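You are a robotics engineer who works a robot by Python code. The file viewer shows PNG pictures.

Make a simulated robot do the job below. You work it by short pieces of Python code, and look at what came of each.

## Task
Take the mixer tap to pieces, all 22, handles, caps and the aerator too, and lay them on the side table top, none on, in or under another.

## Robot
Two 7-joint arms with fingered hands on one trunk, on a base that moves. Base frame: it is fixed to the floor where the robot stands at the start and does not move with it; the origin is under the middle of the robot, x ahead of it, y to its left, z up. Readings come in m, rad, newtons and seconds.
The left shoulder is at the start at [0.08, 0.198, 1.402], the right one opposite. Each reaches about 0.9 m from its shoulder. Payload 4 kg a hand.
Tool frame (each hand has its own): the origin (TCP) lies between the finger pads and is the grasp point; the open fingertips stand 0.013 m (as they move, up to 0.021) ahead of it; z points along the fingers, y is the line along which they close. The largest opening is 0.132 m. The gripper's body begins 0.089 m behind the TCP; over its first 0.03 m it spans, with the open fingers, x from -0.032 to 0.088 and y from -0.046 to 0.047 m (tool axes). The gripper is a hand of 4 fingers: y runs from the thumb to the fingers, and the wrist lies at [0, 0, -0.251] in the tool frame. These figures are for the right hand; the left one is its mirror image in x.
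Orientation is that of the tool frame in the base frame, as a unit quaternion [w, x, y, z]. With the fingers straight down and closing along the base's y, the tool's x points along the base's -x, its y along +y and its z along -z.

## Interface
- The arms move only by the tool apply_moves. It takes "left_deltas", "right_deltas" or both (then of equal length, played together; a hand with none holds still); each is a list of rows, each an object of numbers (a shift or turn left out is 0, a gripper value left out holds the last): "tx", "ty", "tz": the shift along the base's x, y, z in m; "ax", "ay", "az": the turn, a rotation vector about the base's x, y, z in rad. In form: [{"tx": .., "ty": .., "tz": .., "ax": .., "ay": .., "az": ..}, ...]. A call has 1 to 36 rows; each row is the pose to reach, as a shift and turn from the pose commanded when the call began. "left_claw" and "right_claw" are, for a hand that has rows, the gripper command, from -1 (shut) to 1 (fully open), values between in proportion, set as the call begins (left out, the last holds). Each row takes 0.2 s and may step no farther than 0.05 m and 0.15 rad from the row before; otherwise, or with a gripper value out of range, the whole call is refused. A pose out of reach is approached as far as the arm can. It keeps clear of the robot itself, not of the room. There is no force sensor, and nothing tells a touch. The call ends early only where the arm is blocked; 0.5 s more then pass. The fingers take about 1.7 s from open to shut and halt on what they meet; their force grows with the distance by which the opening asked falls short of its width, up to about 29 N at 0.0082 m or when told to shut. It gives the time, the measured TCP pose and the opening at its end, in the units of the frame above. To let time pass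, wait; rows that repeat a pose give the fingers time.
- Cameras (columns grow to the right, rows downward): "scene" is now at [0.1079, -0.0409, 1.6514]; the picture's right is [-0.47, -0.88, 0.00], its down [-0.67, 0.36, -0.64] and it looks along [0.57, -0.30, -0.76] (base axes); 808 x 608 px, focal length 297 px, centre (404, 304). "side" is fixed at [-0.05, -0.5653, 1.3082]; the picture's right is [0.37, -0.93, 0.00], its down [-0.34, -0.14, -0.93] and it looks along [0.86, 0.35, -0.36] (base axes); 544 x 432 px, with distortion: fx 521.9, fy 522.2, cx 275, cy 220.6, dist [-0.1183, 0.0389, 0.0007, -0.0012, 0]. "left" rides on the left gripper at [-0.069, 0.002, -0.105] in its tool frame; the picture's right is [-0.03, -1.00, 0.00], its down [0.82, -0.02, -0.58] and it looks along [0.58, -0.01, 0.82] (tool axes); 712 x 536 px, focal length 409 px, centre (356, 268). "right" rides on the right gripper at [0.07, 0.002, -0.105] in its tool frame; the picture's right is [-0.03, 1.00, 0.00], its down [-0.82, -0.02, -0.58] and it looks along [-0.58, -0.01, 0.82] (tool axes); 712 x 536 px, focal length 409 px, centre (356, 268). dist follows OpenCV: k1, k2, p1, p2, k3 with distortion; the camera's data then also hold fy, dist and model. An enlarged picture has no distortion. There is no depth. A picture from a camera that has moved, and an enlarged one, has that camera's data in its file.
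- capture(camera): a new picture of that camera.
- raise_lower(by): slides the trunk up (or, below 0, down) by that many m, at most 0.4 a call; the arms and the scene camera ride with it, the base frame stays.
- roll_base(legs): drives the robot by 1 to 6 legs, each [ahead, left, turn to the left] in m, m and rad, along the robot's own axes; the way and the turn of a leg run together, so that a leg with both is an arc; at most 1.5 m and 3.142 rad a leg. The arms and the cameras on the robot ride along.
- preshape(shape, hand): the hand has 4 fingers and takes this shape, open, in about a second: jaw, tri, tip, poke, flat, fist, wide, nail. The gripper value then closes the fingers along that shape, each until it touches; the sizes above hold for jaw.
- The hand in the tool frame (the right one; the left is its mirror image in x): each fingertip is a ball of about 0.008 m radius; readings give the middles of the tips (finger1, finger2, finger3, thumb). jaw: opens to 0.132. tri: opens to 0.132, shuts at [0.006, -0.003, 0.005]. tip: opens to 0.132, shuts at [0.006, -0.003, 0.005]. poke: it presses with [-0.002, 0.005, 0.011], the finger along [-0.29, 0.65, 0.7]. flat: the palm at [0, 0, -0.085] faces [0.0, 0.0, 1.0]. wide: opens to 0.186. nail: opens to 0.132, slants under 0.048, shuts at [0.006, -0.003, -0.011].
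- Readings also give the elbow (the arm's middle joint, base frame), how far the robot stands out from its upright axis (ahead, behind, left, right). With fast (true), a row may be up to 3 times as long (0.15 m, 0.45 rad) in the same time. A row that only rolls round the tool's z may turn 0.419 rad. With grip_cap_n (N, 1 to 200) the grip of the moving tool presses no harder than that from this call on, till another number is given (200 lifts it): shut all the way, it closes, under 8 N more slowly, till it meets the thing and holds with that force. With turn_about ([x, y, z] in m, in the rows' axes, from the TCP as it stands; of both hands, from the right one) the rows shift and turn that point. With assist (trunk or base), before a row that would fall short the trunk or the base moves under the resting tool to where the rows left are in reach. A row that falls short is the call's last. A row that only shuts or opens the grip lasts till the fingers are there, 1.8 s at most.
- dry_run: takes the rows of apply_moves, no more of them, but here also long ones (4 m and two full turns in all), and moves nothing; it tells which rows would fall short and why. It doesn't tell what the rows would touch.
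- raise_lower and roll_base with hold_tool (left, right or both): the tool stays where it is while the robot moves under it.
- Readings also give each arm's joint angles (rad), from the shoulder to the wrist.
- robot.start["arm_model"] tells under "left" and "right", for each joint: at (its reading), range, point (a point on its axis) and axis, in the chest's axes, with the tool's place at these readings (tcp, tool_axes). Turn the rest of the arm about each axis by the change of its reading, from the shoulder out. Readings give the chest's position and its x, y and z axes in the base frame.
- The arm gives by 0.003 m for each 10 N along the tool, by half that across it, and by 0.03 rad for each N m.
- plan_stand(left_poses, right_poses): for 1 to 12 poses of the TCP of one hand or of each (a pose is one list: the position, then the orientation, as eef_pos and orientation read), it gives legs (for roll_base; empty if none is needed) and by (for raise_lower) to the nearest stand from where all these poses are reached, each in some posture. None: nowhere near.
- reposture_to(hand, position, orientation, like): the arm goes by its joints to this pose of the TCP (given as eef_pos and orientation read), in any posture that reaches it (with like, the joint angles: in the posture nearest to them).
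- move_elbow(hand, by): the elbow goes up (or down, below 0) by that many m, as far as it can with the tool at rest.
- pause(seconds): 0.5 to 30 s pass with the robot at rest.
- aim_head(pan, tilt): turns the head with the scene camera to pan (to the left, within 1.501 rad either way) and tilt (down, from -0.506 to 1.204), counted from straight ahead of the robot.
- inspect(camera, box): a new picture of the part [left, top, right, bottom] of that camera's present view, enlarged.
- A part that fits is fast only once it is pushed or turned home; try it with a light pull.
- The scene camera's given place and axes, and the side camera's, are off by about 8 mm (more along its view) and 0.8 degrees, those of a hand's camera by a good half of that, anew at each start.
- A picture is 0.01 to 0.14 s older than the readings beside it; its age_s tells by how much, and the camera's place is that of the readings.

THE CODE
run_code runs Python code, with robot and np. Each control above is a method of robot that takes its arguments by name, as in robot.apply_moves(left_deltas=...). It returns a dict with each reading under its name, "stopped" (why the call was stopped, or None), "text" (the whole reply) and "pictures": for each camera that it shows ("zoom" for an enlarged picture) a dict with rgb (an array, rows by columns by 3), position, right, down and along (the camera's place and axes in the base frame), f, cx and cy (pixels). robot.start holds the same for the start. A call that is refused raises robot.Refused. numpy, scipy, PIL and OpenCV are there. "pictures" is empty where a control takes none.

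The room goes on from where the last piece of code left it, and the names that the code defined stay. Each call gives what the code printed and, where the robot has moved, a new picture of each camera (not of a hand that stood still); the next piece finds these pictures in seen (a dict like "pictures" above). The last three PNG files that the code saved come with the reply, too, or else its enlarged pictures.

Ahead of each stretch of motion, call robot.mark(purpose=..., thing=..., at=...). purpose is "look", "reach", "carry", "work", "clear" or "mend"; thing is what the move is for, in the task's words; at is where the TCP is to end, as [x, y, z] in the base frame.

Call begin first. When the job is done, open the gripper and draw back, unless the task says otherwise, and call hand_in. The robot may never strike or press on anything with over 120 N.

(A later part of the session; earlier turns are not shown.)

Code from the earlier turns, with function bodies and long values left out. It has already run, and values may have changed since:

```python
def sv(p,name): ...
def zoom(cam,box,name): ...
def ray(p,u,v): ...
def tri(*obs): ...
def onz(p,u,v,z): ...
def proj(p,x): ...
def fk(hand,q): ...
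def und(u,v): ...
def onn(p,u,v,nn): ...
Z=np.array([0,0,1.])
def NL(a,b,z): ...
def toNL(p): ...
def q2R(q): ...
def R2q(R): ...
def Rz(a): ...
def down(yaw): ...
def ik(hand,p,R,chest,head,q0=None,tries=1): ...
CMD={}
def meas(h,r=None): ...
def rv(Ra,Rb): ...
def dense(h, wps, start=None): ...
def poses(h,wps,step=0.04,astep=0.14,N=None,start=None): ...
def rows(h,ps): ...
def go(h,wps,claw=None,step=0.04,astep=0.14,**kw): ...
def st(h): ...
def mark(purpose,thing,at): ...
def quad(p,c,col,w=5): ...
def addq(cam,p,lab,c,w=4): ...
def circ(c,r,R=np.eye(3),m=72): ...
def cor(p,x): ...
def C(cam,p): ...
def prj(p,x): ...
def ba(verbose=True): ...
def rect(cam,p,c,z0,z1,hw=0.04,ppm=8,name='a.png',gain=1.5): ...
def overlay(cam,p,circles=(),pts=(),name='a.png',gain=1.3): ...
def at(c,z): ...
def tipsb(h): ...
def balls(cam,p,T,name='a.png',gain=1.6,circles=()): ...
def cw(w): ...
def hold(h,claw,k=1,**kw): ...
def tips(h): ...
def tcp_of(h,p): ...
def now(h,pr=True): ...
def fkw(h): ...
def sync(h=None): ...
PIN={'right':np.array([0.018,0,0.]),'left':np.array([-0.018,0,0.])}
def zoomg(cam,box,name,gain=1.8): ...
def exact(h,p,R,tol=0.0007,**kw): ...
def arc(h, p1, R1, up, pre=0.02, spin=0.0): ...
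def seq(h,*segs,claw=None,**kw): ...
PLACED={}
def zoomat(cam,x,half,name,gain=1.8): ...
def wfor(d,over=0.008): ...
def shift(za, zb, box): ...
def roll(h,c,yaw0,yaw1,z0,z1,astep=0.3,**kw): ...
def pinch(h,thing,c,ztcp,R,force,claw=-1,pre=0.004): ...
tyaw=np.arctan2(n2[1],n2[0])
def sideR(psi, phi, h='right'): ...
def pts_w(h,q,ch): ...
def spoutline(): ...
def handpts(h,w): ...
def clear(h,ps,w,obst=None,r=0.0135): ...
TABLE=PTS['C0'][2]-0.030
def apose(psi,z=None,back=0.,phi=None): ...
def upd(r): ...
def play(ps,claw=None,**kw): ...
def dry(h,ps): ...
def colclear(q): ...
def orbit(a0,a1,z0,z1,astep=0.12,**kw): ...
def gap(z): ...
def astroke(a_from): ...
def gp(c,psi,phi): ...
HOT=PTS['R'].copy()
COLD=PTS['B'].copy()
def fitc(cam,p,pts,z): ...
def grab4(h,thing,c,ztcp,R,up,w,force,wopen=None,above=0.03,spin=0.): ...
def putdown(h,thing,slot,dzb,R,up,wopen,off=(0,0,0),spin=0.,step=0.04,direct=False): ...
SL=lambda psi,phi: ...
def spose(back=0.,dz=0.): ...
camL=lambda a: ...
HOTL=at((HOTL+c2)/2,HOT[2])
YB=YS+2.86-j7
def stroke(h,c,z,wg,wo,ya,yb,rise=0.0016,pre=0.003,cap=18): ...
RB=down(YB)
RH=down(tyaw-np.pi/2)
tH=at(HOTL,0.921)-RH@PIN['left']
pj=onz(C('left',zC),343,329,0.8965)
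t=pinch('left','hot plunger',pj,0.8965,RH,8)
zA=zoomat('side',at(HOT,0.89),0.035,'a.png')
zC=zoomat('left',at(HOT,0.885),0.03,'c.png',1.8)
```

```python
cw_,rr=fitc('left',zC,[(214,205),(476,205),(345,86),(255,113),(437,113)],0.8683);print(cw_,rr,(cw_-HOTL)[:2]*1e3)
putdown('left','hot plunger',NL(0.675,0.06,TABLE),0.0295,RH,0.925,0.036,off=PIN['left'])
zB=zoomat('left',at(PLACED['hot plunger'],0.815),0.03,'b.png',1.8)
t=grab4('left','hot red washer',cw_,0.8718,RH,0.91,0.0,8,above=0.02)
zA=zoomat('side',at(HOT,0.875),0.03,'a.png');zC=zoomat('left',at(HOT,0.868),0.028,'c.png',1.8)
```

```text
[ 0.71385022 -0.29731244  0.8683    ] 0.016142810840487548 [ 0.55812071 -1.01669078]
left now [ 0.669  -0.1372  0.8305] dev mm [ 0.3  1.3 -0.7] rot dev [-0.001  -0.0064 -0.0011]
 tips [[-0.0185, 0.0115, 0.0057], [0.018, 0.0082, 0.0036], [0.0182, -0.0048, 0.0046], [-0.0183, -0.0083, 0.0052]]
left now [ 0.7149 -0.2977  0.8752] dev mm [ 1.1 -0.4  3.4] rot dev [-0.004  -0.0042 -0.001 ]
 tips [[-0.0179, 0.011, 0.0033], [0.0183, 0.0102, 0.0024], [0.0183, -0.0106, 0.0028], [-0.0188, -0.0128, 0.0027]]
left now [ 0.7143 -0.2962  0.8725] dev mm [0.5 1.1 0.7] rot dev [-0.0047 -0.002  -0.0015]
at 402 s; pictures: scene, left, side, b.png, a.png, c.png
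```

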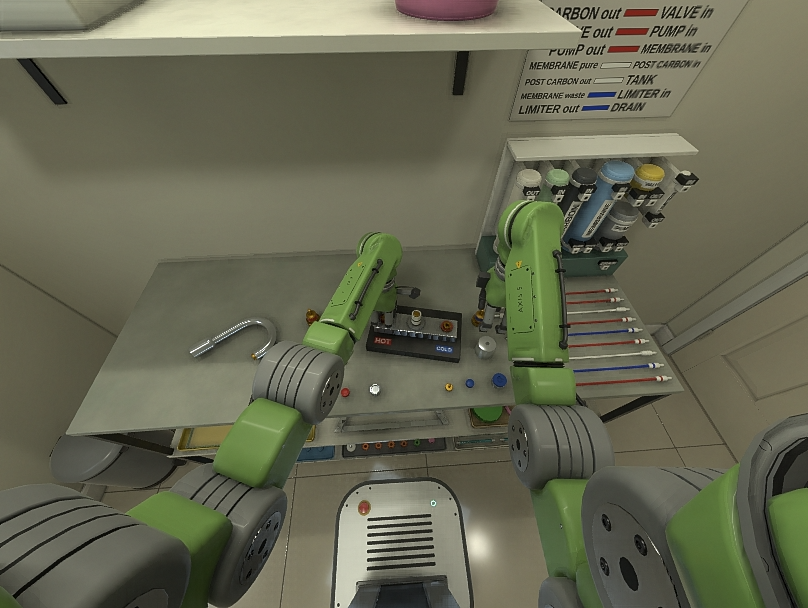

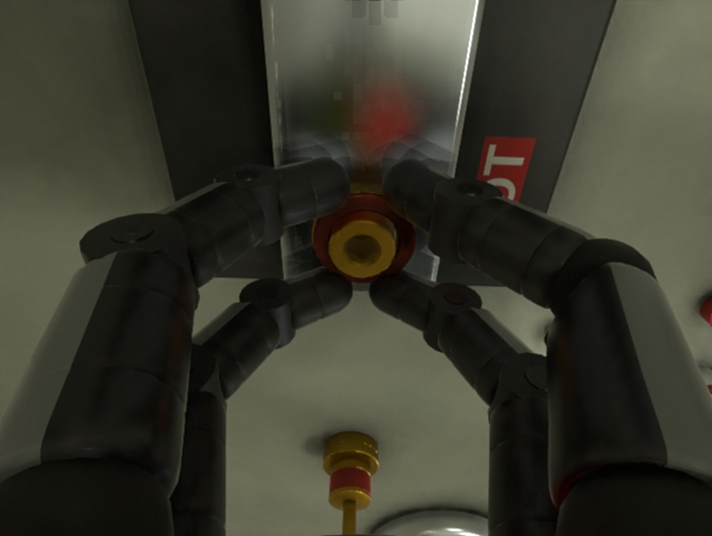

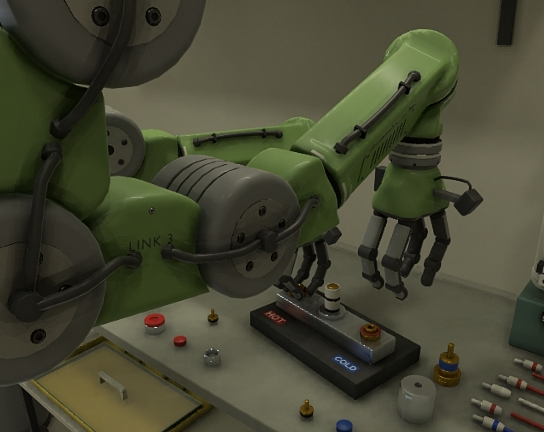

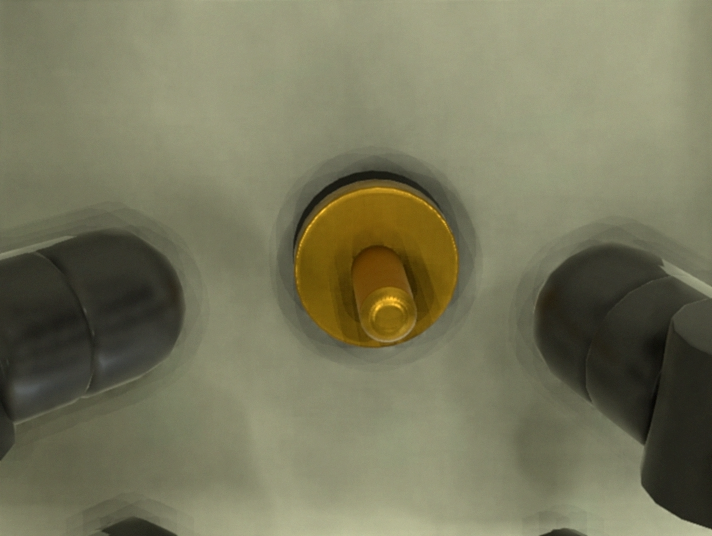

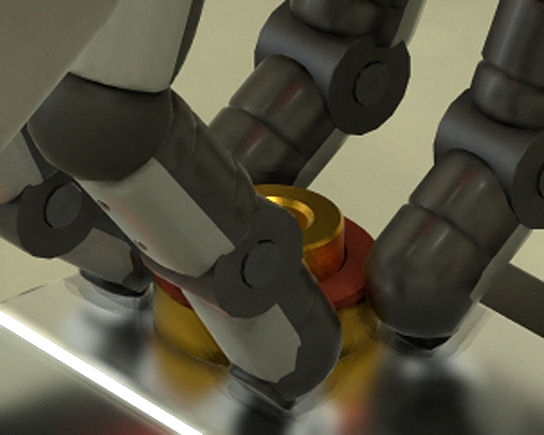

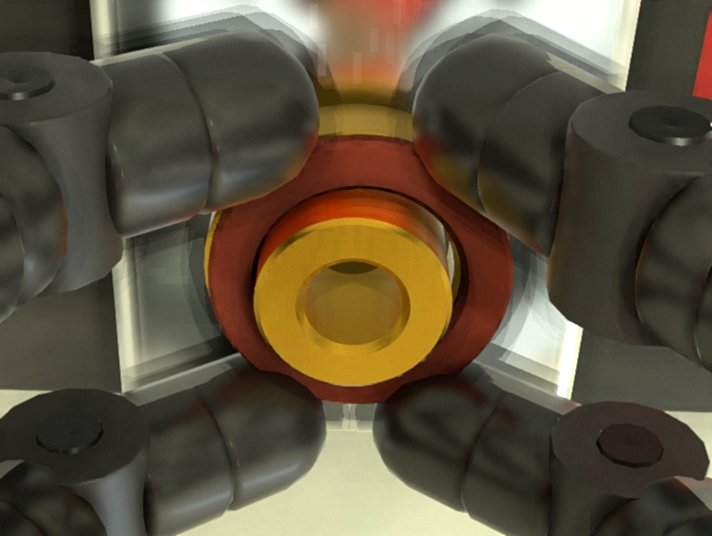

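```python
import inspect as _ins
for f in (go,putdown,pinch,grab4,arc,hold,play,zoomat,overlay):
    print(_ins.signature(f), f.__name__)
sync('left')
print(now('left'), CMD['left'])
mark('work','hot red washer',at(HOTL,0.897))
p,R=CMD['left']
go('left',[(p+np.array([0,0,0.024]),R)],step=0.008)
st('left'); print(tips('left'))
zoomat('side',at(HOTL,0.875),0.05,'a.png')
zoomat('left',at(HOTL,0.88),0.05,'b.png')
```

```text
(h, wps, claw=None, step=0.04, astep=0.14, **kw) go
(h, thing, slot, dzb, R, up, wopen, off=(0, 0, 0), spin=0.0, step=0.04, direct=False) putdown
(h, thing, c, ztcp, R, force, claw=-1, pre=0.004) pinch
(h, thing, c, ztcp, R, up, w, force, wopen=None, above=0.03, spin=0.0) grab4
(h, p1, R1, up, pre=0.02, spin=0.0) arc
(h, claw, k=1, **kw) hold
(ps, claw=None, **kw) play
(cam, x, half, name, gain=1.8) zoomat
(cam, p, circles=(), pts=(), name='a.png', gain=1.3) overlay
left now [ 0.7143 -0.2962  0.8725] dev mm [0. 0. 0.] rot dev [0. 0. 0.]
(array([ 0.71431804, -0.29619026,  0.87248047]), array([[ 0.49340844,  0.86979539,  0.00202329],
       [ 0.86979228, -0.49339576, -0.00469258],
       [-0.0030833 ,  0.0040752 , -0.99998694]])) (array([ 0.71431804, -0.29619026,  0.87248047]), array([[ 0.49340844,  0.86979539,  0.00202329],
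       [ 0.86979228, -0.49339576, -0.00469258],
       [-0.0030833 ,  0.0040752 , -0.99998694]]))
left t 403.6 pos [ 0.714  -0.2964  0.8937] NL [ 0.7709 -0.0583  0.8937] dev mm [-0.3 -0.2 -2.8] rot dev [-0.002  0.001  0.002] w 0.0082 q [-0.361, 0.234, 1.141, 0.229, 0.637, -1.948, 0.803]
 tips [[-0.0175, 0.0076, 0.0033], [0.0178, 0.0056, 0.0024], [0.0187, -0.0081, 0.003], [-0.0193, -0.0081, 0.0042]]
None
at 404 s; pictures: scene, left, side, a.png, b.png
```

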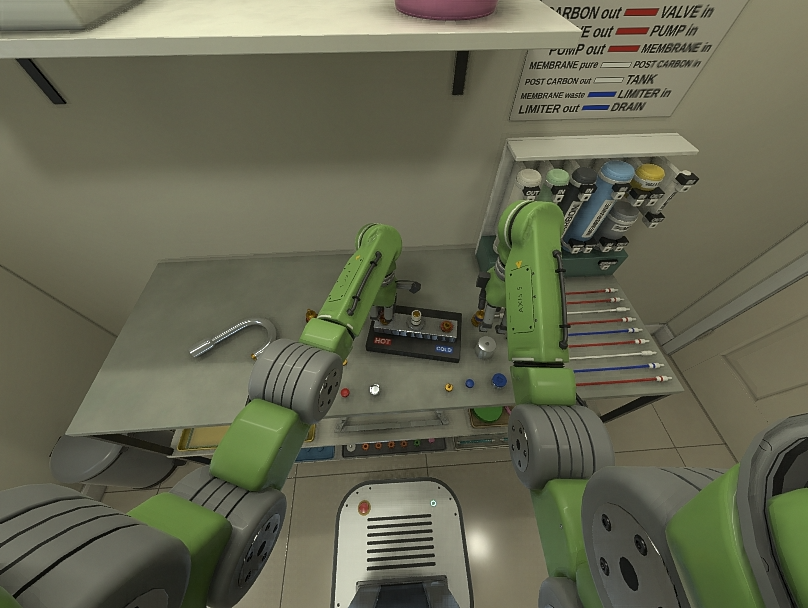

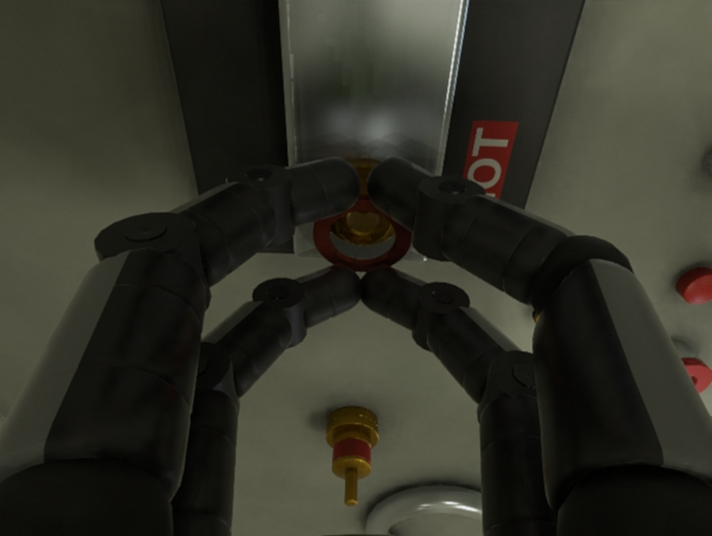

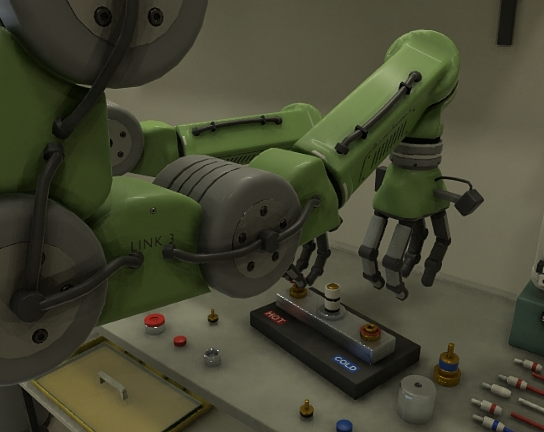

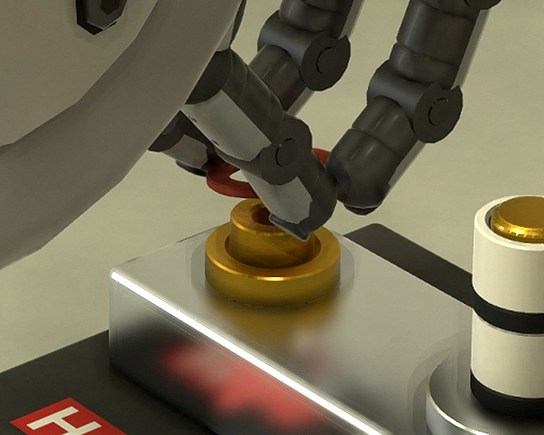

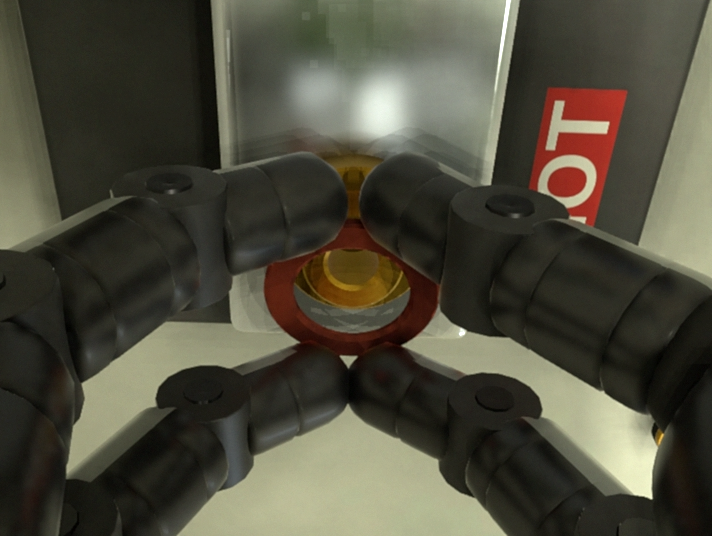

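```python
print(PLACED)
zoomat('left',at(HOTL,0.89),0.03,'b.png')
zoomat('side',at(HOTL,0.885),0.03,'a.png')
```

```text
{'cold cap': array([ 0.47918473, -0.44724937,  0.8063    ]), 'cold handle': array([ 0.457298  , -0.51373975,  0.8063    ]), 'cold sleeve': array([ 0.55128697, -0.53204481,  0.8063    ]), 'cold headgear': array([ 0.6456479 , -0.56521128,  0.8063    ]), 'cold plunger': array([ 0.49129574, -0.38806894,  0.8063    ]), 'aerator': array([ 0.55897423, -0.22084567,  0.80170888]), 'hot cap': array([ 0.57605234, -0.13698067,  0.80170888]), 'hot handle': array([ 0.59793906, -0.07049028,  0.80170888]), 'hot sleeve': array([ 0.67200893, -0.00538533,  0.80170888]), 'spout': array([0.86758249, 0.12500248, 0.82270888]), 'hot headgear': array([ 0.82572819, -0.09809664,  0.80170888]), 'hot plunger': array([ 0.65991734, -0.15405878,  0.80170888])}
at 404 s; pictures: b.png, a.png
```

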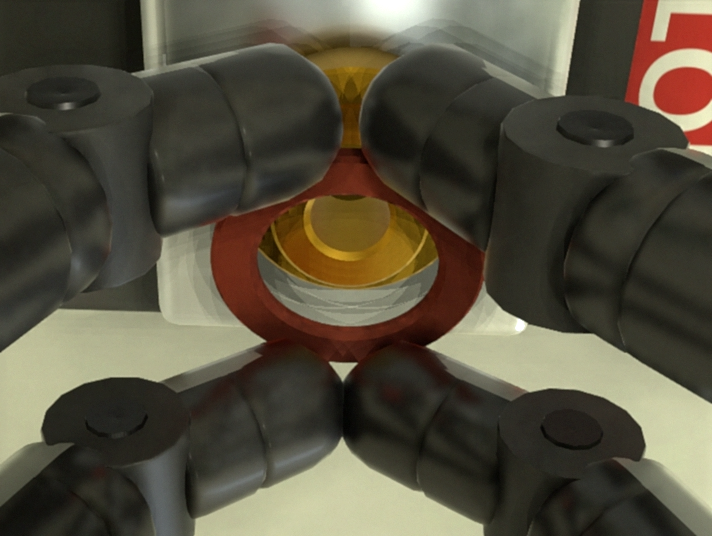

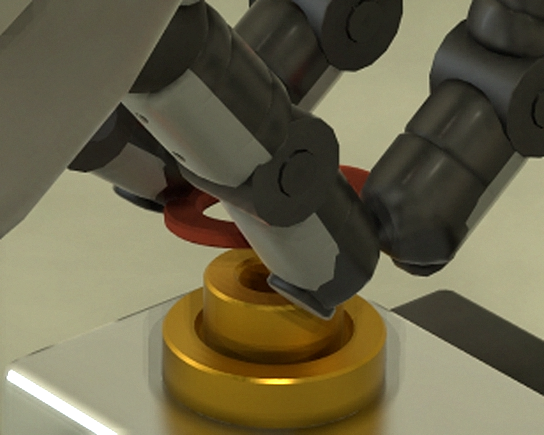

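```python
sync('left')
putdown('left','hot red washer',NL(0.75,0.07,TABLE),0.014,RH,0.903,0.040,step=0.025)
p,R=CMD['left']
zoomat('left',NL(0.75,0.07,TABLE),0.05,'b.png')
zoomat('side',NL(0.75,0.07,TABLE),0.05,'a.png')
```

```text
left now [ 0.7345 -0.1698  0.8153] dev mm [ 1.  -0.8 -0.4] rot dev [ 0.0017 -0.0036  0.0065]
 tips [[-0.0183, 0.0065, 0.0032], [0.0178, 0.0056, 0.0024], [0.0176, -0.008, 0.0048], [-0.0192, -0.0087, 0.0042]]
at 408 s; pictures: scene, left, side, b.png, a.png
```

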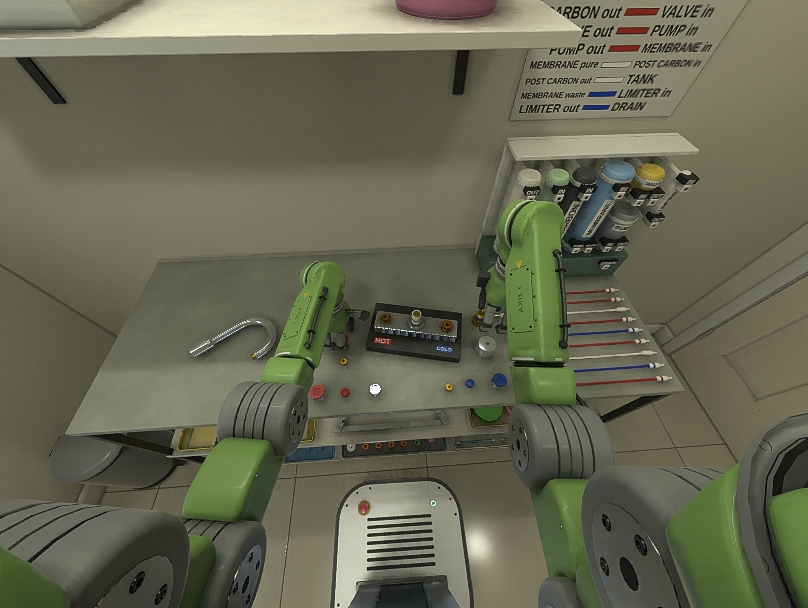

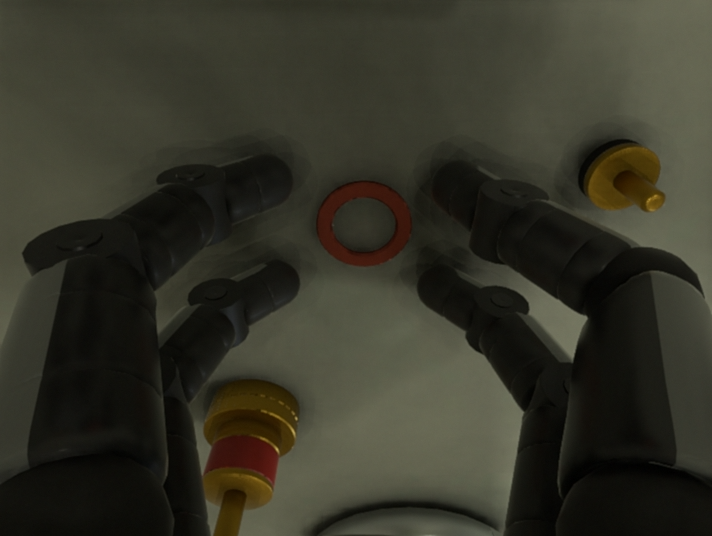

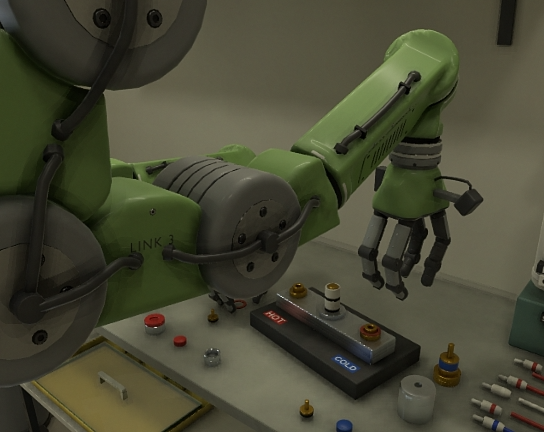

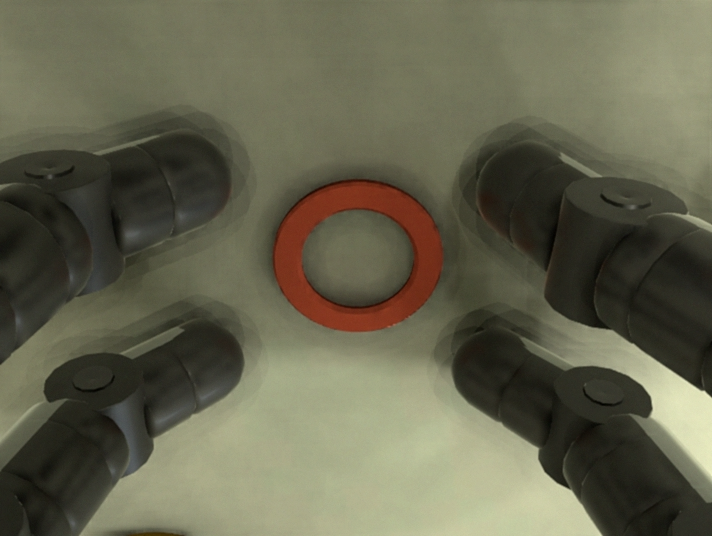

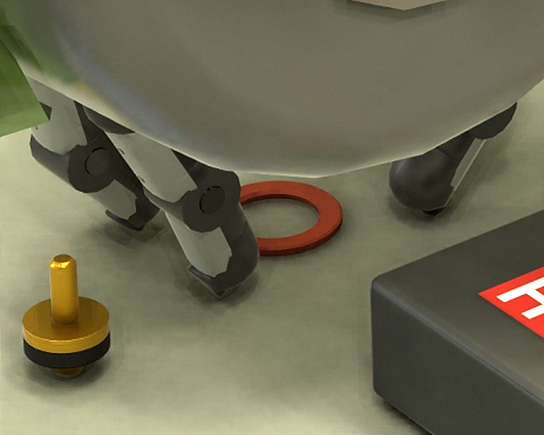

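```python
zoomat('side',at(HOTL,0.868),0.028,'a.png')
zoomat('left',at(PLACED['hot plunger'],0.812),0.025,'b.png')
zoomat('side',at(PLACED['hot plunger'],0.815),0.025,'c.png')
```

```text
at 408 s; pictures: a.png, b.png, c.png
```

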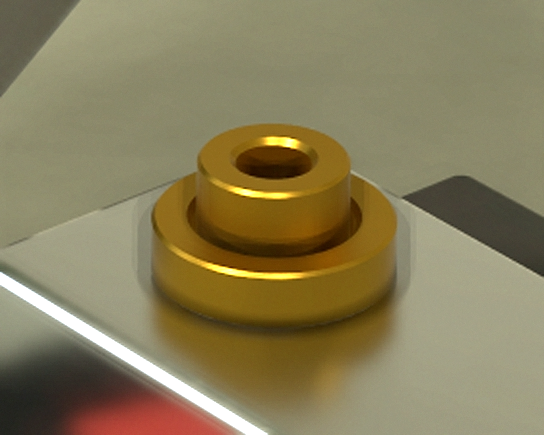

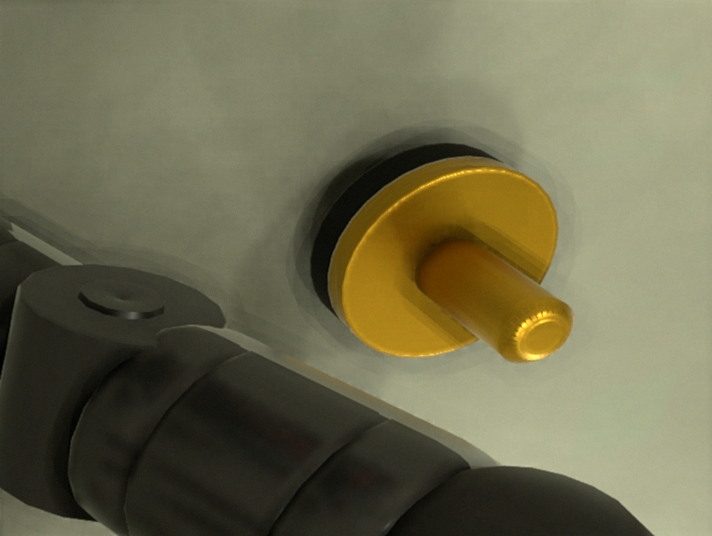

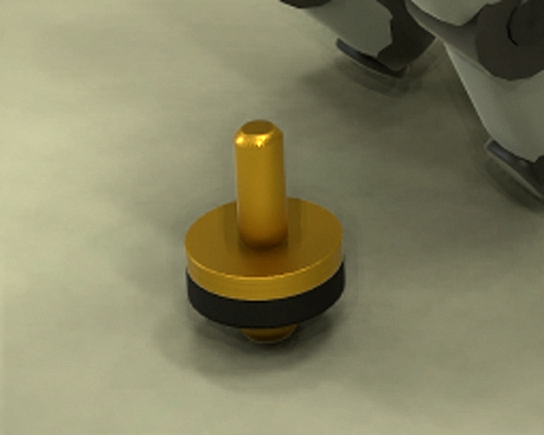

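```python
sync('left')
t=at(HOTL,0.8778)-RH@PIN['left']
mark('reach','hot seat',t)
go('left',arc('left',t+Z*0.022,RH,0.905),claw=cw(0.036))
now('left')
p=robot.capture(camera='left')['pictures']['left']
z=zoomat('left',at(HOTL,0.874),0.025,'b.png')
```

```text
left now [ 0.721  -0.2801  0.8993] dev mm [-1.2  0.6 -0.5] rot dev [ 0.0034  0.0048 -0.0056]
at 409 s; pictures: scene, left, side, b.png
```

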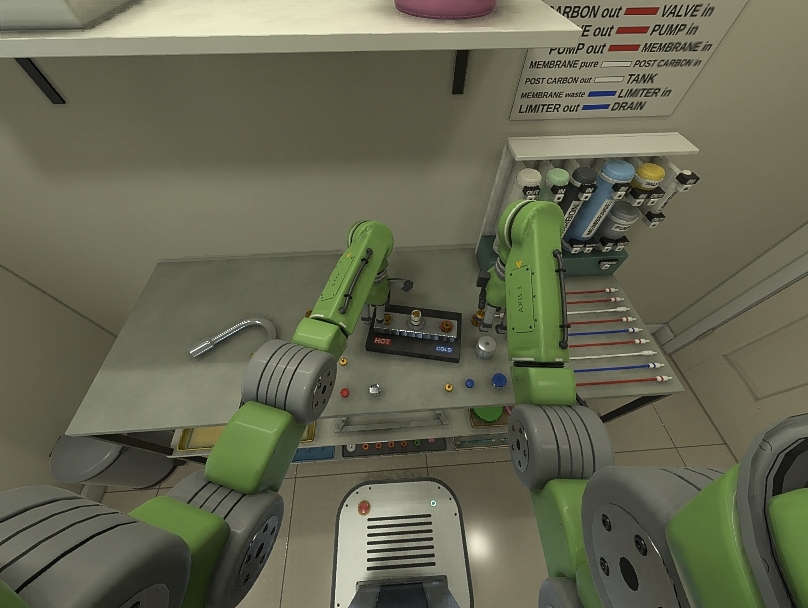

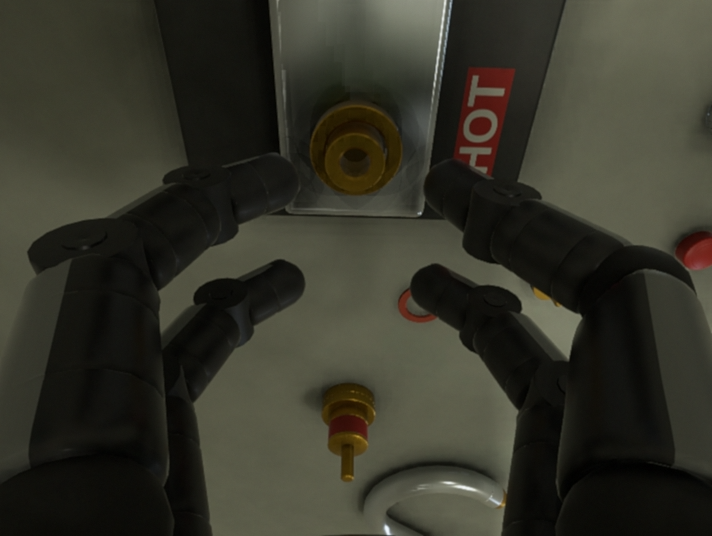

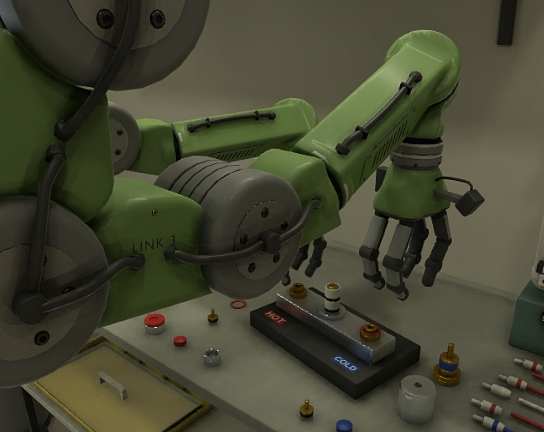

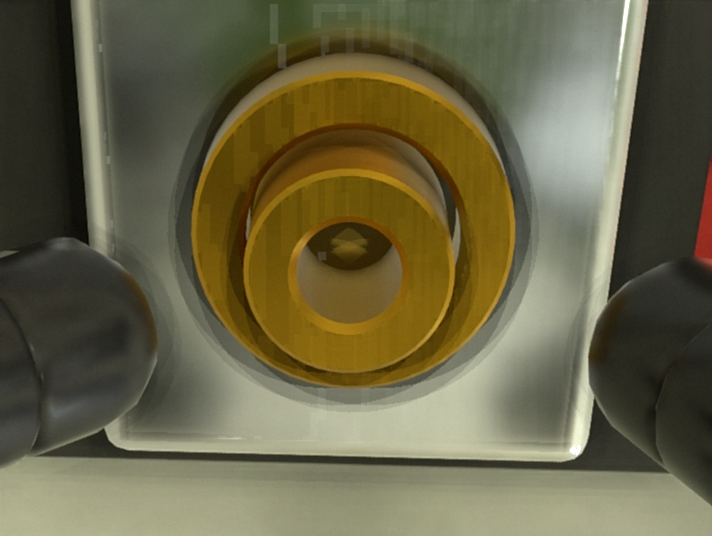

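```python
cs,r=fitc('left',z,[(244,272),(455,272),(350,169),(350,373)],0.8745);print(cs,r,cs-at(HOTL,0.8745))
cb,r=fitc('left',z,[(192,225),(515,225),(353,71),(353,386)],0.8650);print(cb,r,cb-at(HOTL,0.865))
```

```text
[ 0.7141566  -0.29615707  0.8745    ] 0.009867875985147203 [0.0008645  0.00013868 0.        ]
[ 0.71363444 -0.29617278  0.865     ] 0.015878537415501562 [0.00034234 0.00012297 0.        ]
at 409 s; pictures: none, as the robot has not moved
```

```python
t=pinch('left','hot seat',cs,0.8778,RH,10)
zoomat('left',at(cs,0.874),0.028,'b.png')
zoomat('side',at(cs,0.872),0.028,'a.png')
```

```text
left now [ 0.7232 -0.2818  0.8789] dev mm [ 0.1 -1.3  1.1] rot dev [-0.0019 -0.0031  0.0029]
 tips [[-0.018, 0.0183, 0.0053], [0.0182, 0.0131, 0.0051], [0.018, -0.0133, 0.0048], [-0.0179, -0.0223, 0.006]]
left now [ 0.7228 -0.2818  0.8794] dev mm [-0.2 -1.3  1.6] rot dev [-0.0023 -0.0033  0.0029]
at 412 s; pictures: scene, left, side, b.png, a.png
```

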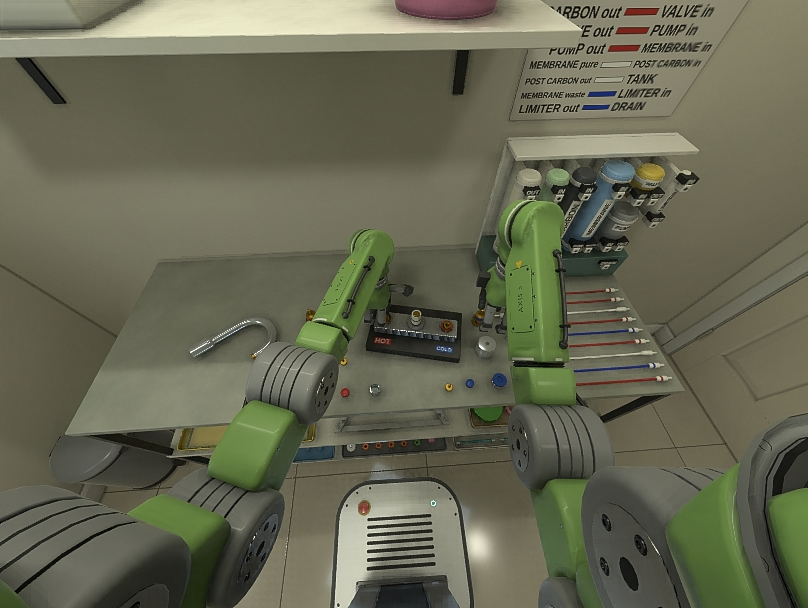

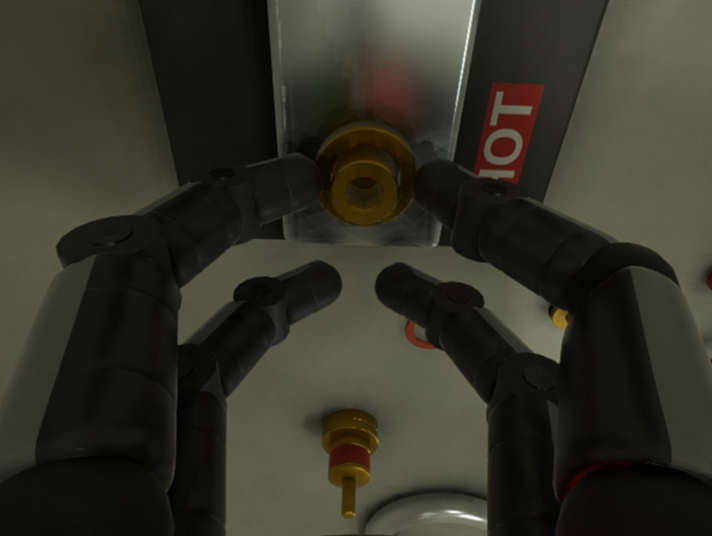

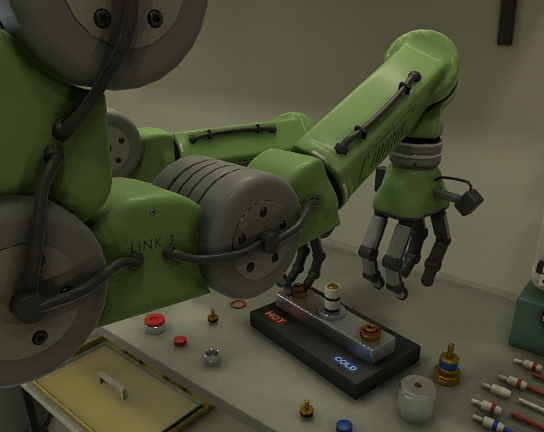

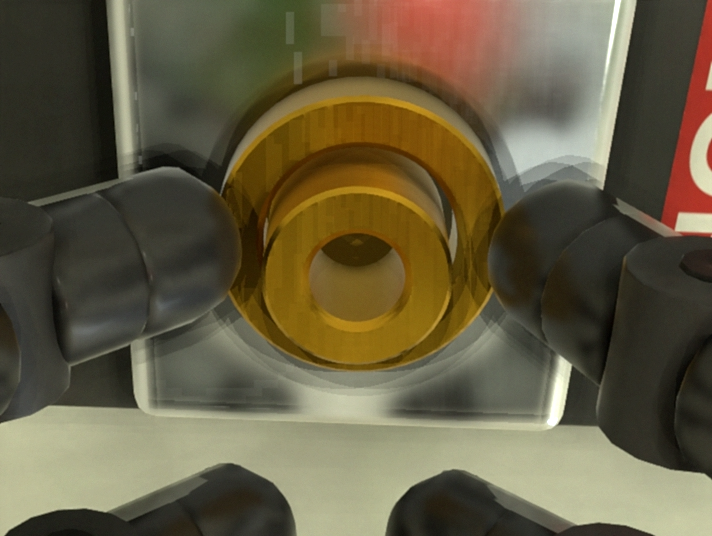

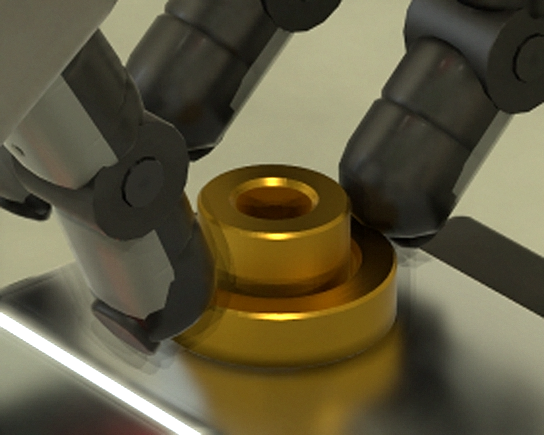

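```python
sync('left');p,R=CMD['left'];print(p)
tt=at(cs,0.8806)-RH@PIN['left']
mark('reach','hot seat',tt)
go('left',[(tt,RH)]);now('left');tips('left')
zoomat('left',at(cs,0.874),0.028,'b.png')
zoomat('side',at(cs,0.872),0.028,'a.png')
```

```text
[ 0.72278251 -0.28179781  0.87936526]
left now [ 0.7243 -0.2804  0.8799] dev mm [ 1.3  0.1 -0.7] rot dev [ 0.      0.0056 -0.0044]
 tips [[-0.0184, 0.0167, 0.0054], [0.0177, 0.0058, 0.0045], [0.0189, -0.0072, 0.0048], [-0.0179, -0.0181, 0.0039]]
at 413 s; pictures: scene, left, side, b.png, a.png
```

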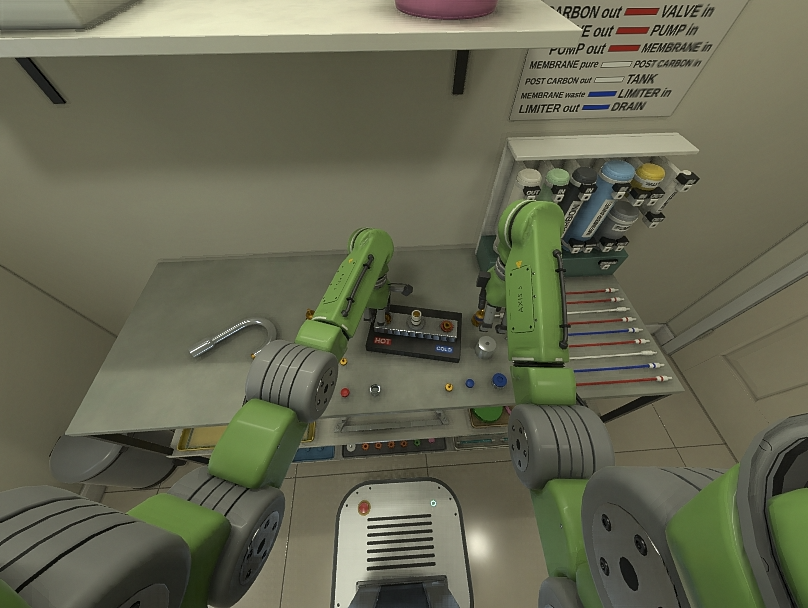

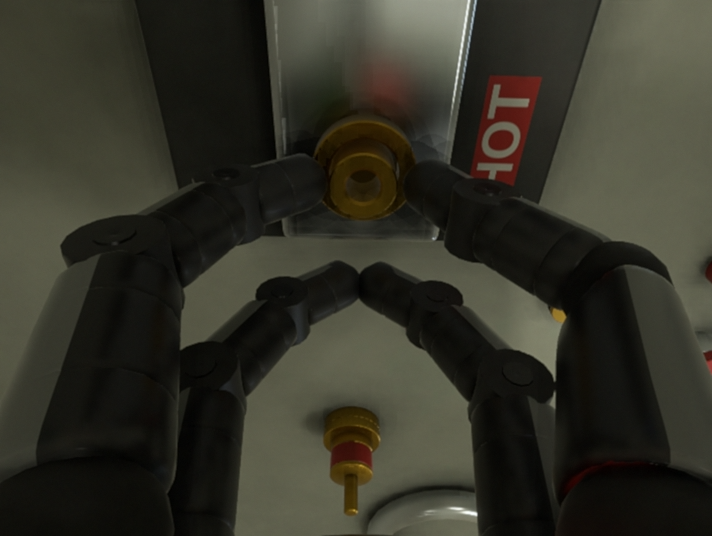

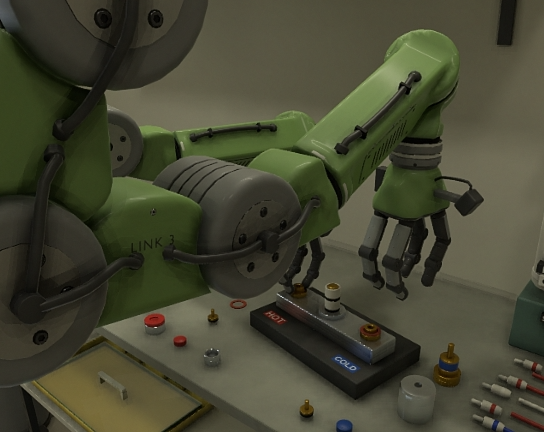

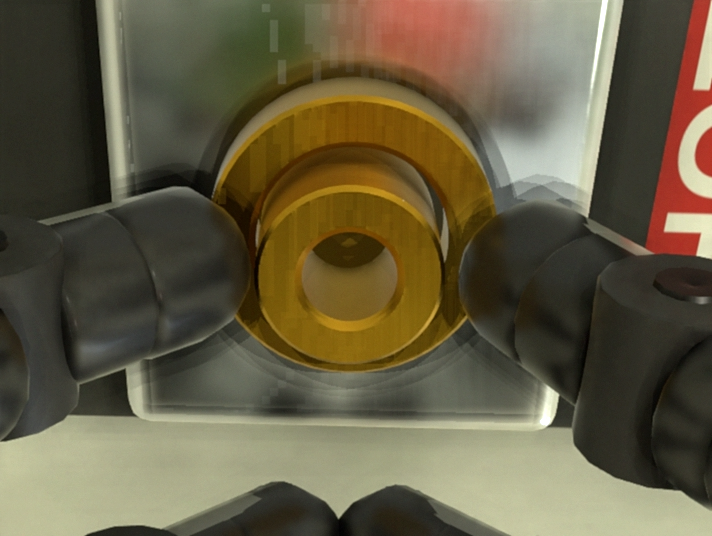

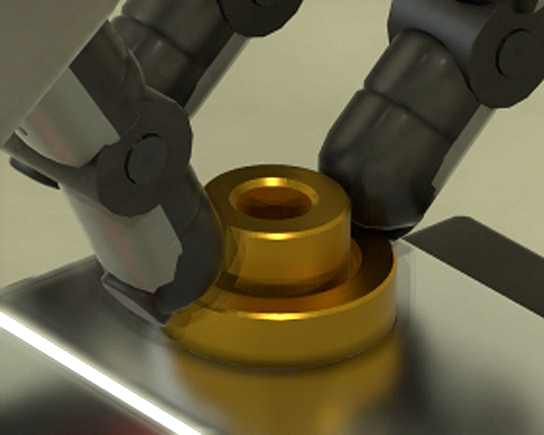

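```python
p,R=CMD['left']
mark('work','hot seat',p+Z*0.022)
play({'left':[(p+Z*d,R) for d in (0.0005,0.001,0.0015,0.002,0.003,0.005)]})
now('left');tips('left')
zoomat('left',at(cs,0.877),0.028,'b.png')
zoomat('side',at(cs,0.872),0.028,'a.png')
```

```text
left now [ 0.7223 -0.2792  0.8838] dev mm [-0.7  1.3 -1.8] rot dev [ 0.0014  0.0033 -0.0039]
 tips [[-0.0177, 0.0157, 0.005], [0.0183, 0.0053, 0.0053], [0.0183, -0.0047, 0.0058], [-0.0182, -0.0156, 0.0044]]
at 415 s; pictures: scene, left, side, b.png, a.png
```

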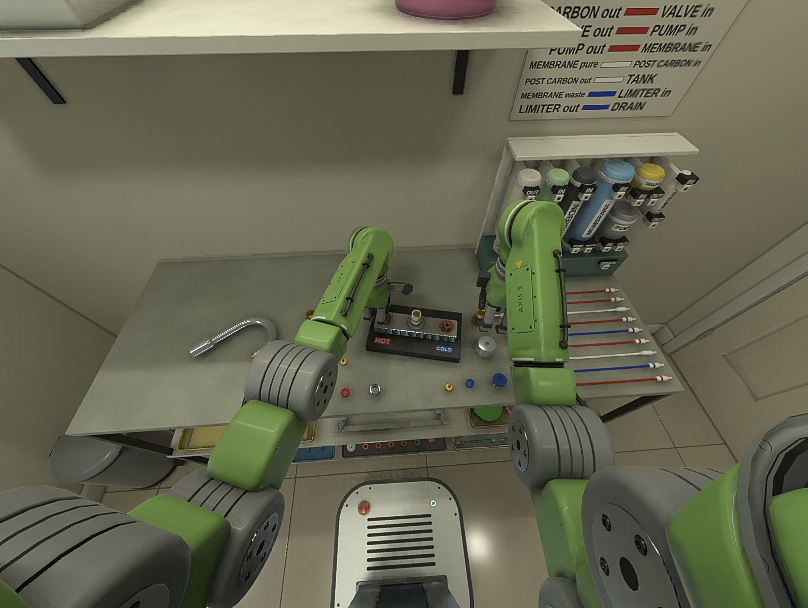

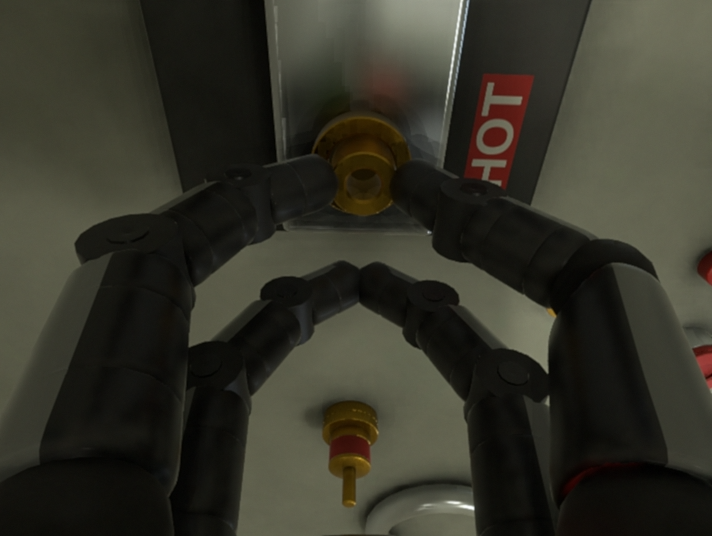

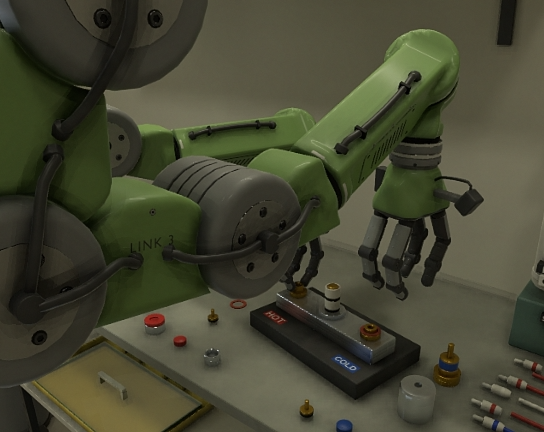

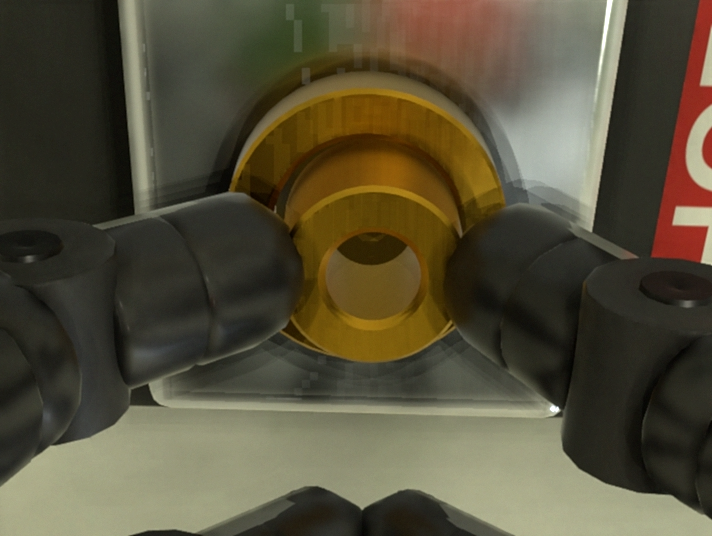

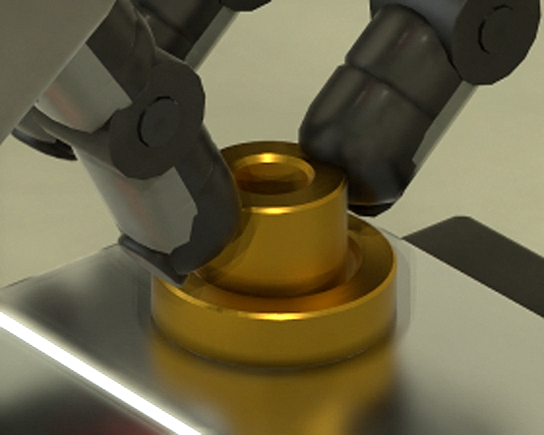

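```python
p,R=CMD['left']
play({'left':[(p+Z*d,R) for d in (0.004,0.009,0.016,0.024)]})
now('left');tips('left')
zoomat('left',at(cs,0.88),0.035,'b.png')
zoomat('side',at(cs,0.882),0.035,'a.png')
```

```text
left now [ 0.723  -0.2803  0.9082] dev mm [-0.   0.2 -1.4] rot dev [ 0.0023  0.0047 -0.0028]
 tips [[-0.018, 0.0139, 0.005], [0.0183, 0.0053, 0.0053], [0.0183, -0.0047, 0.0058], [-0.018, -0.0161, 0.0055]]
at 416 s; pictures: scene, left, side, b.png, a.png
```

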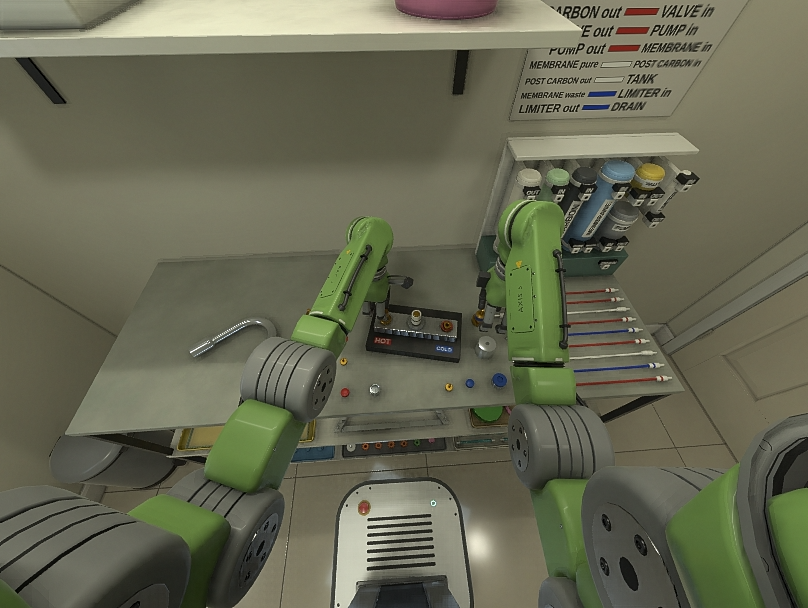

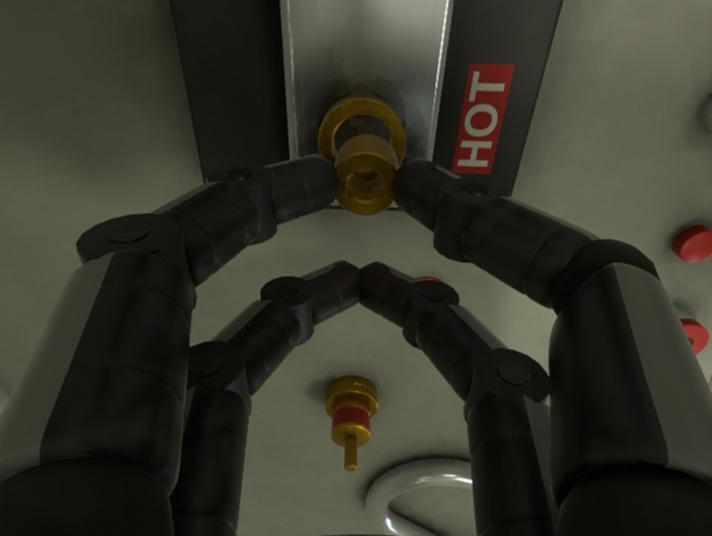

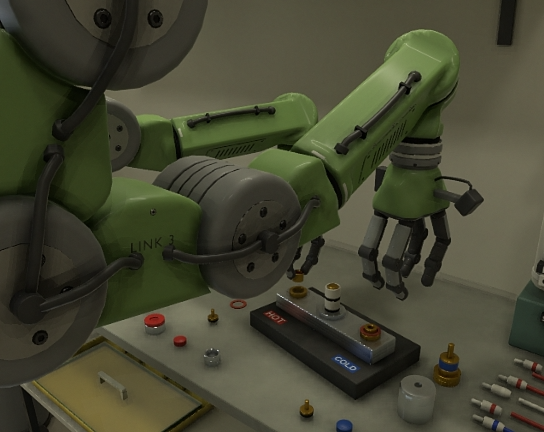

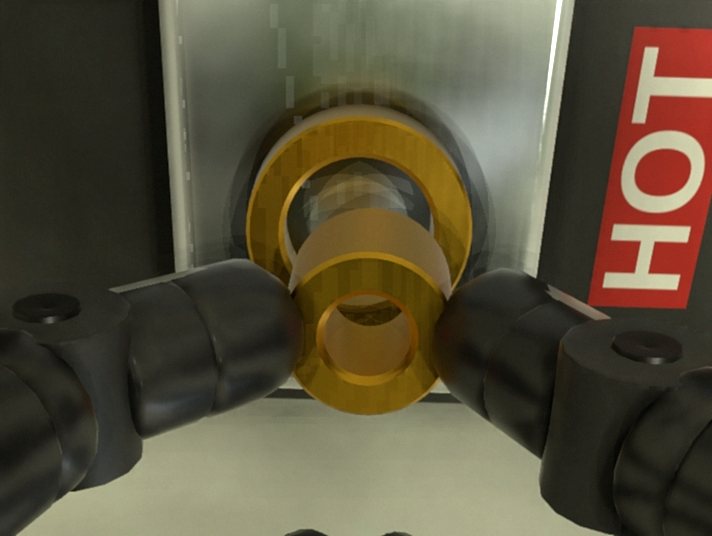

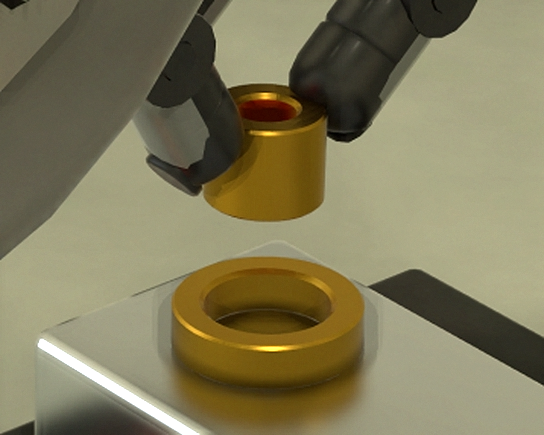

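```python
putdown('left','hot seat',NL(0.82,0.065,TABLE),0.0222,RH,0.915,0.036,off=PIN['left'],step=0.03)
zoomat('left',NL(0.82,0.065,TABLE+0.01),0.04,'b.png')
zoomat('side',at(HOTL,0.865),0.028,'a.png')
zoomat('side',at(COLD,0.865),0.028,'c.png')
```

```text
left now [ 0.8097 -0.1786  0.8236] dev mm [ 2.3 -0.  -0.3] rot dev [0.0001 0.0001 0.0052]
 tips [[-0.018, 0.0139, 0.005], [0.0183, 0.0053, 0.0053], [0.0183, -0.0047, 0.0058], [-0.018, -0.0161, 0.0055]]
at 420 s; pictures: scene, left, side, b.png, a.png, c.png
```

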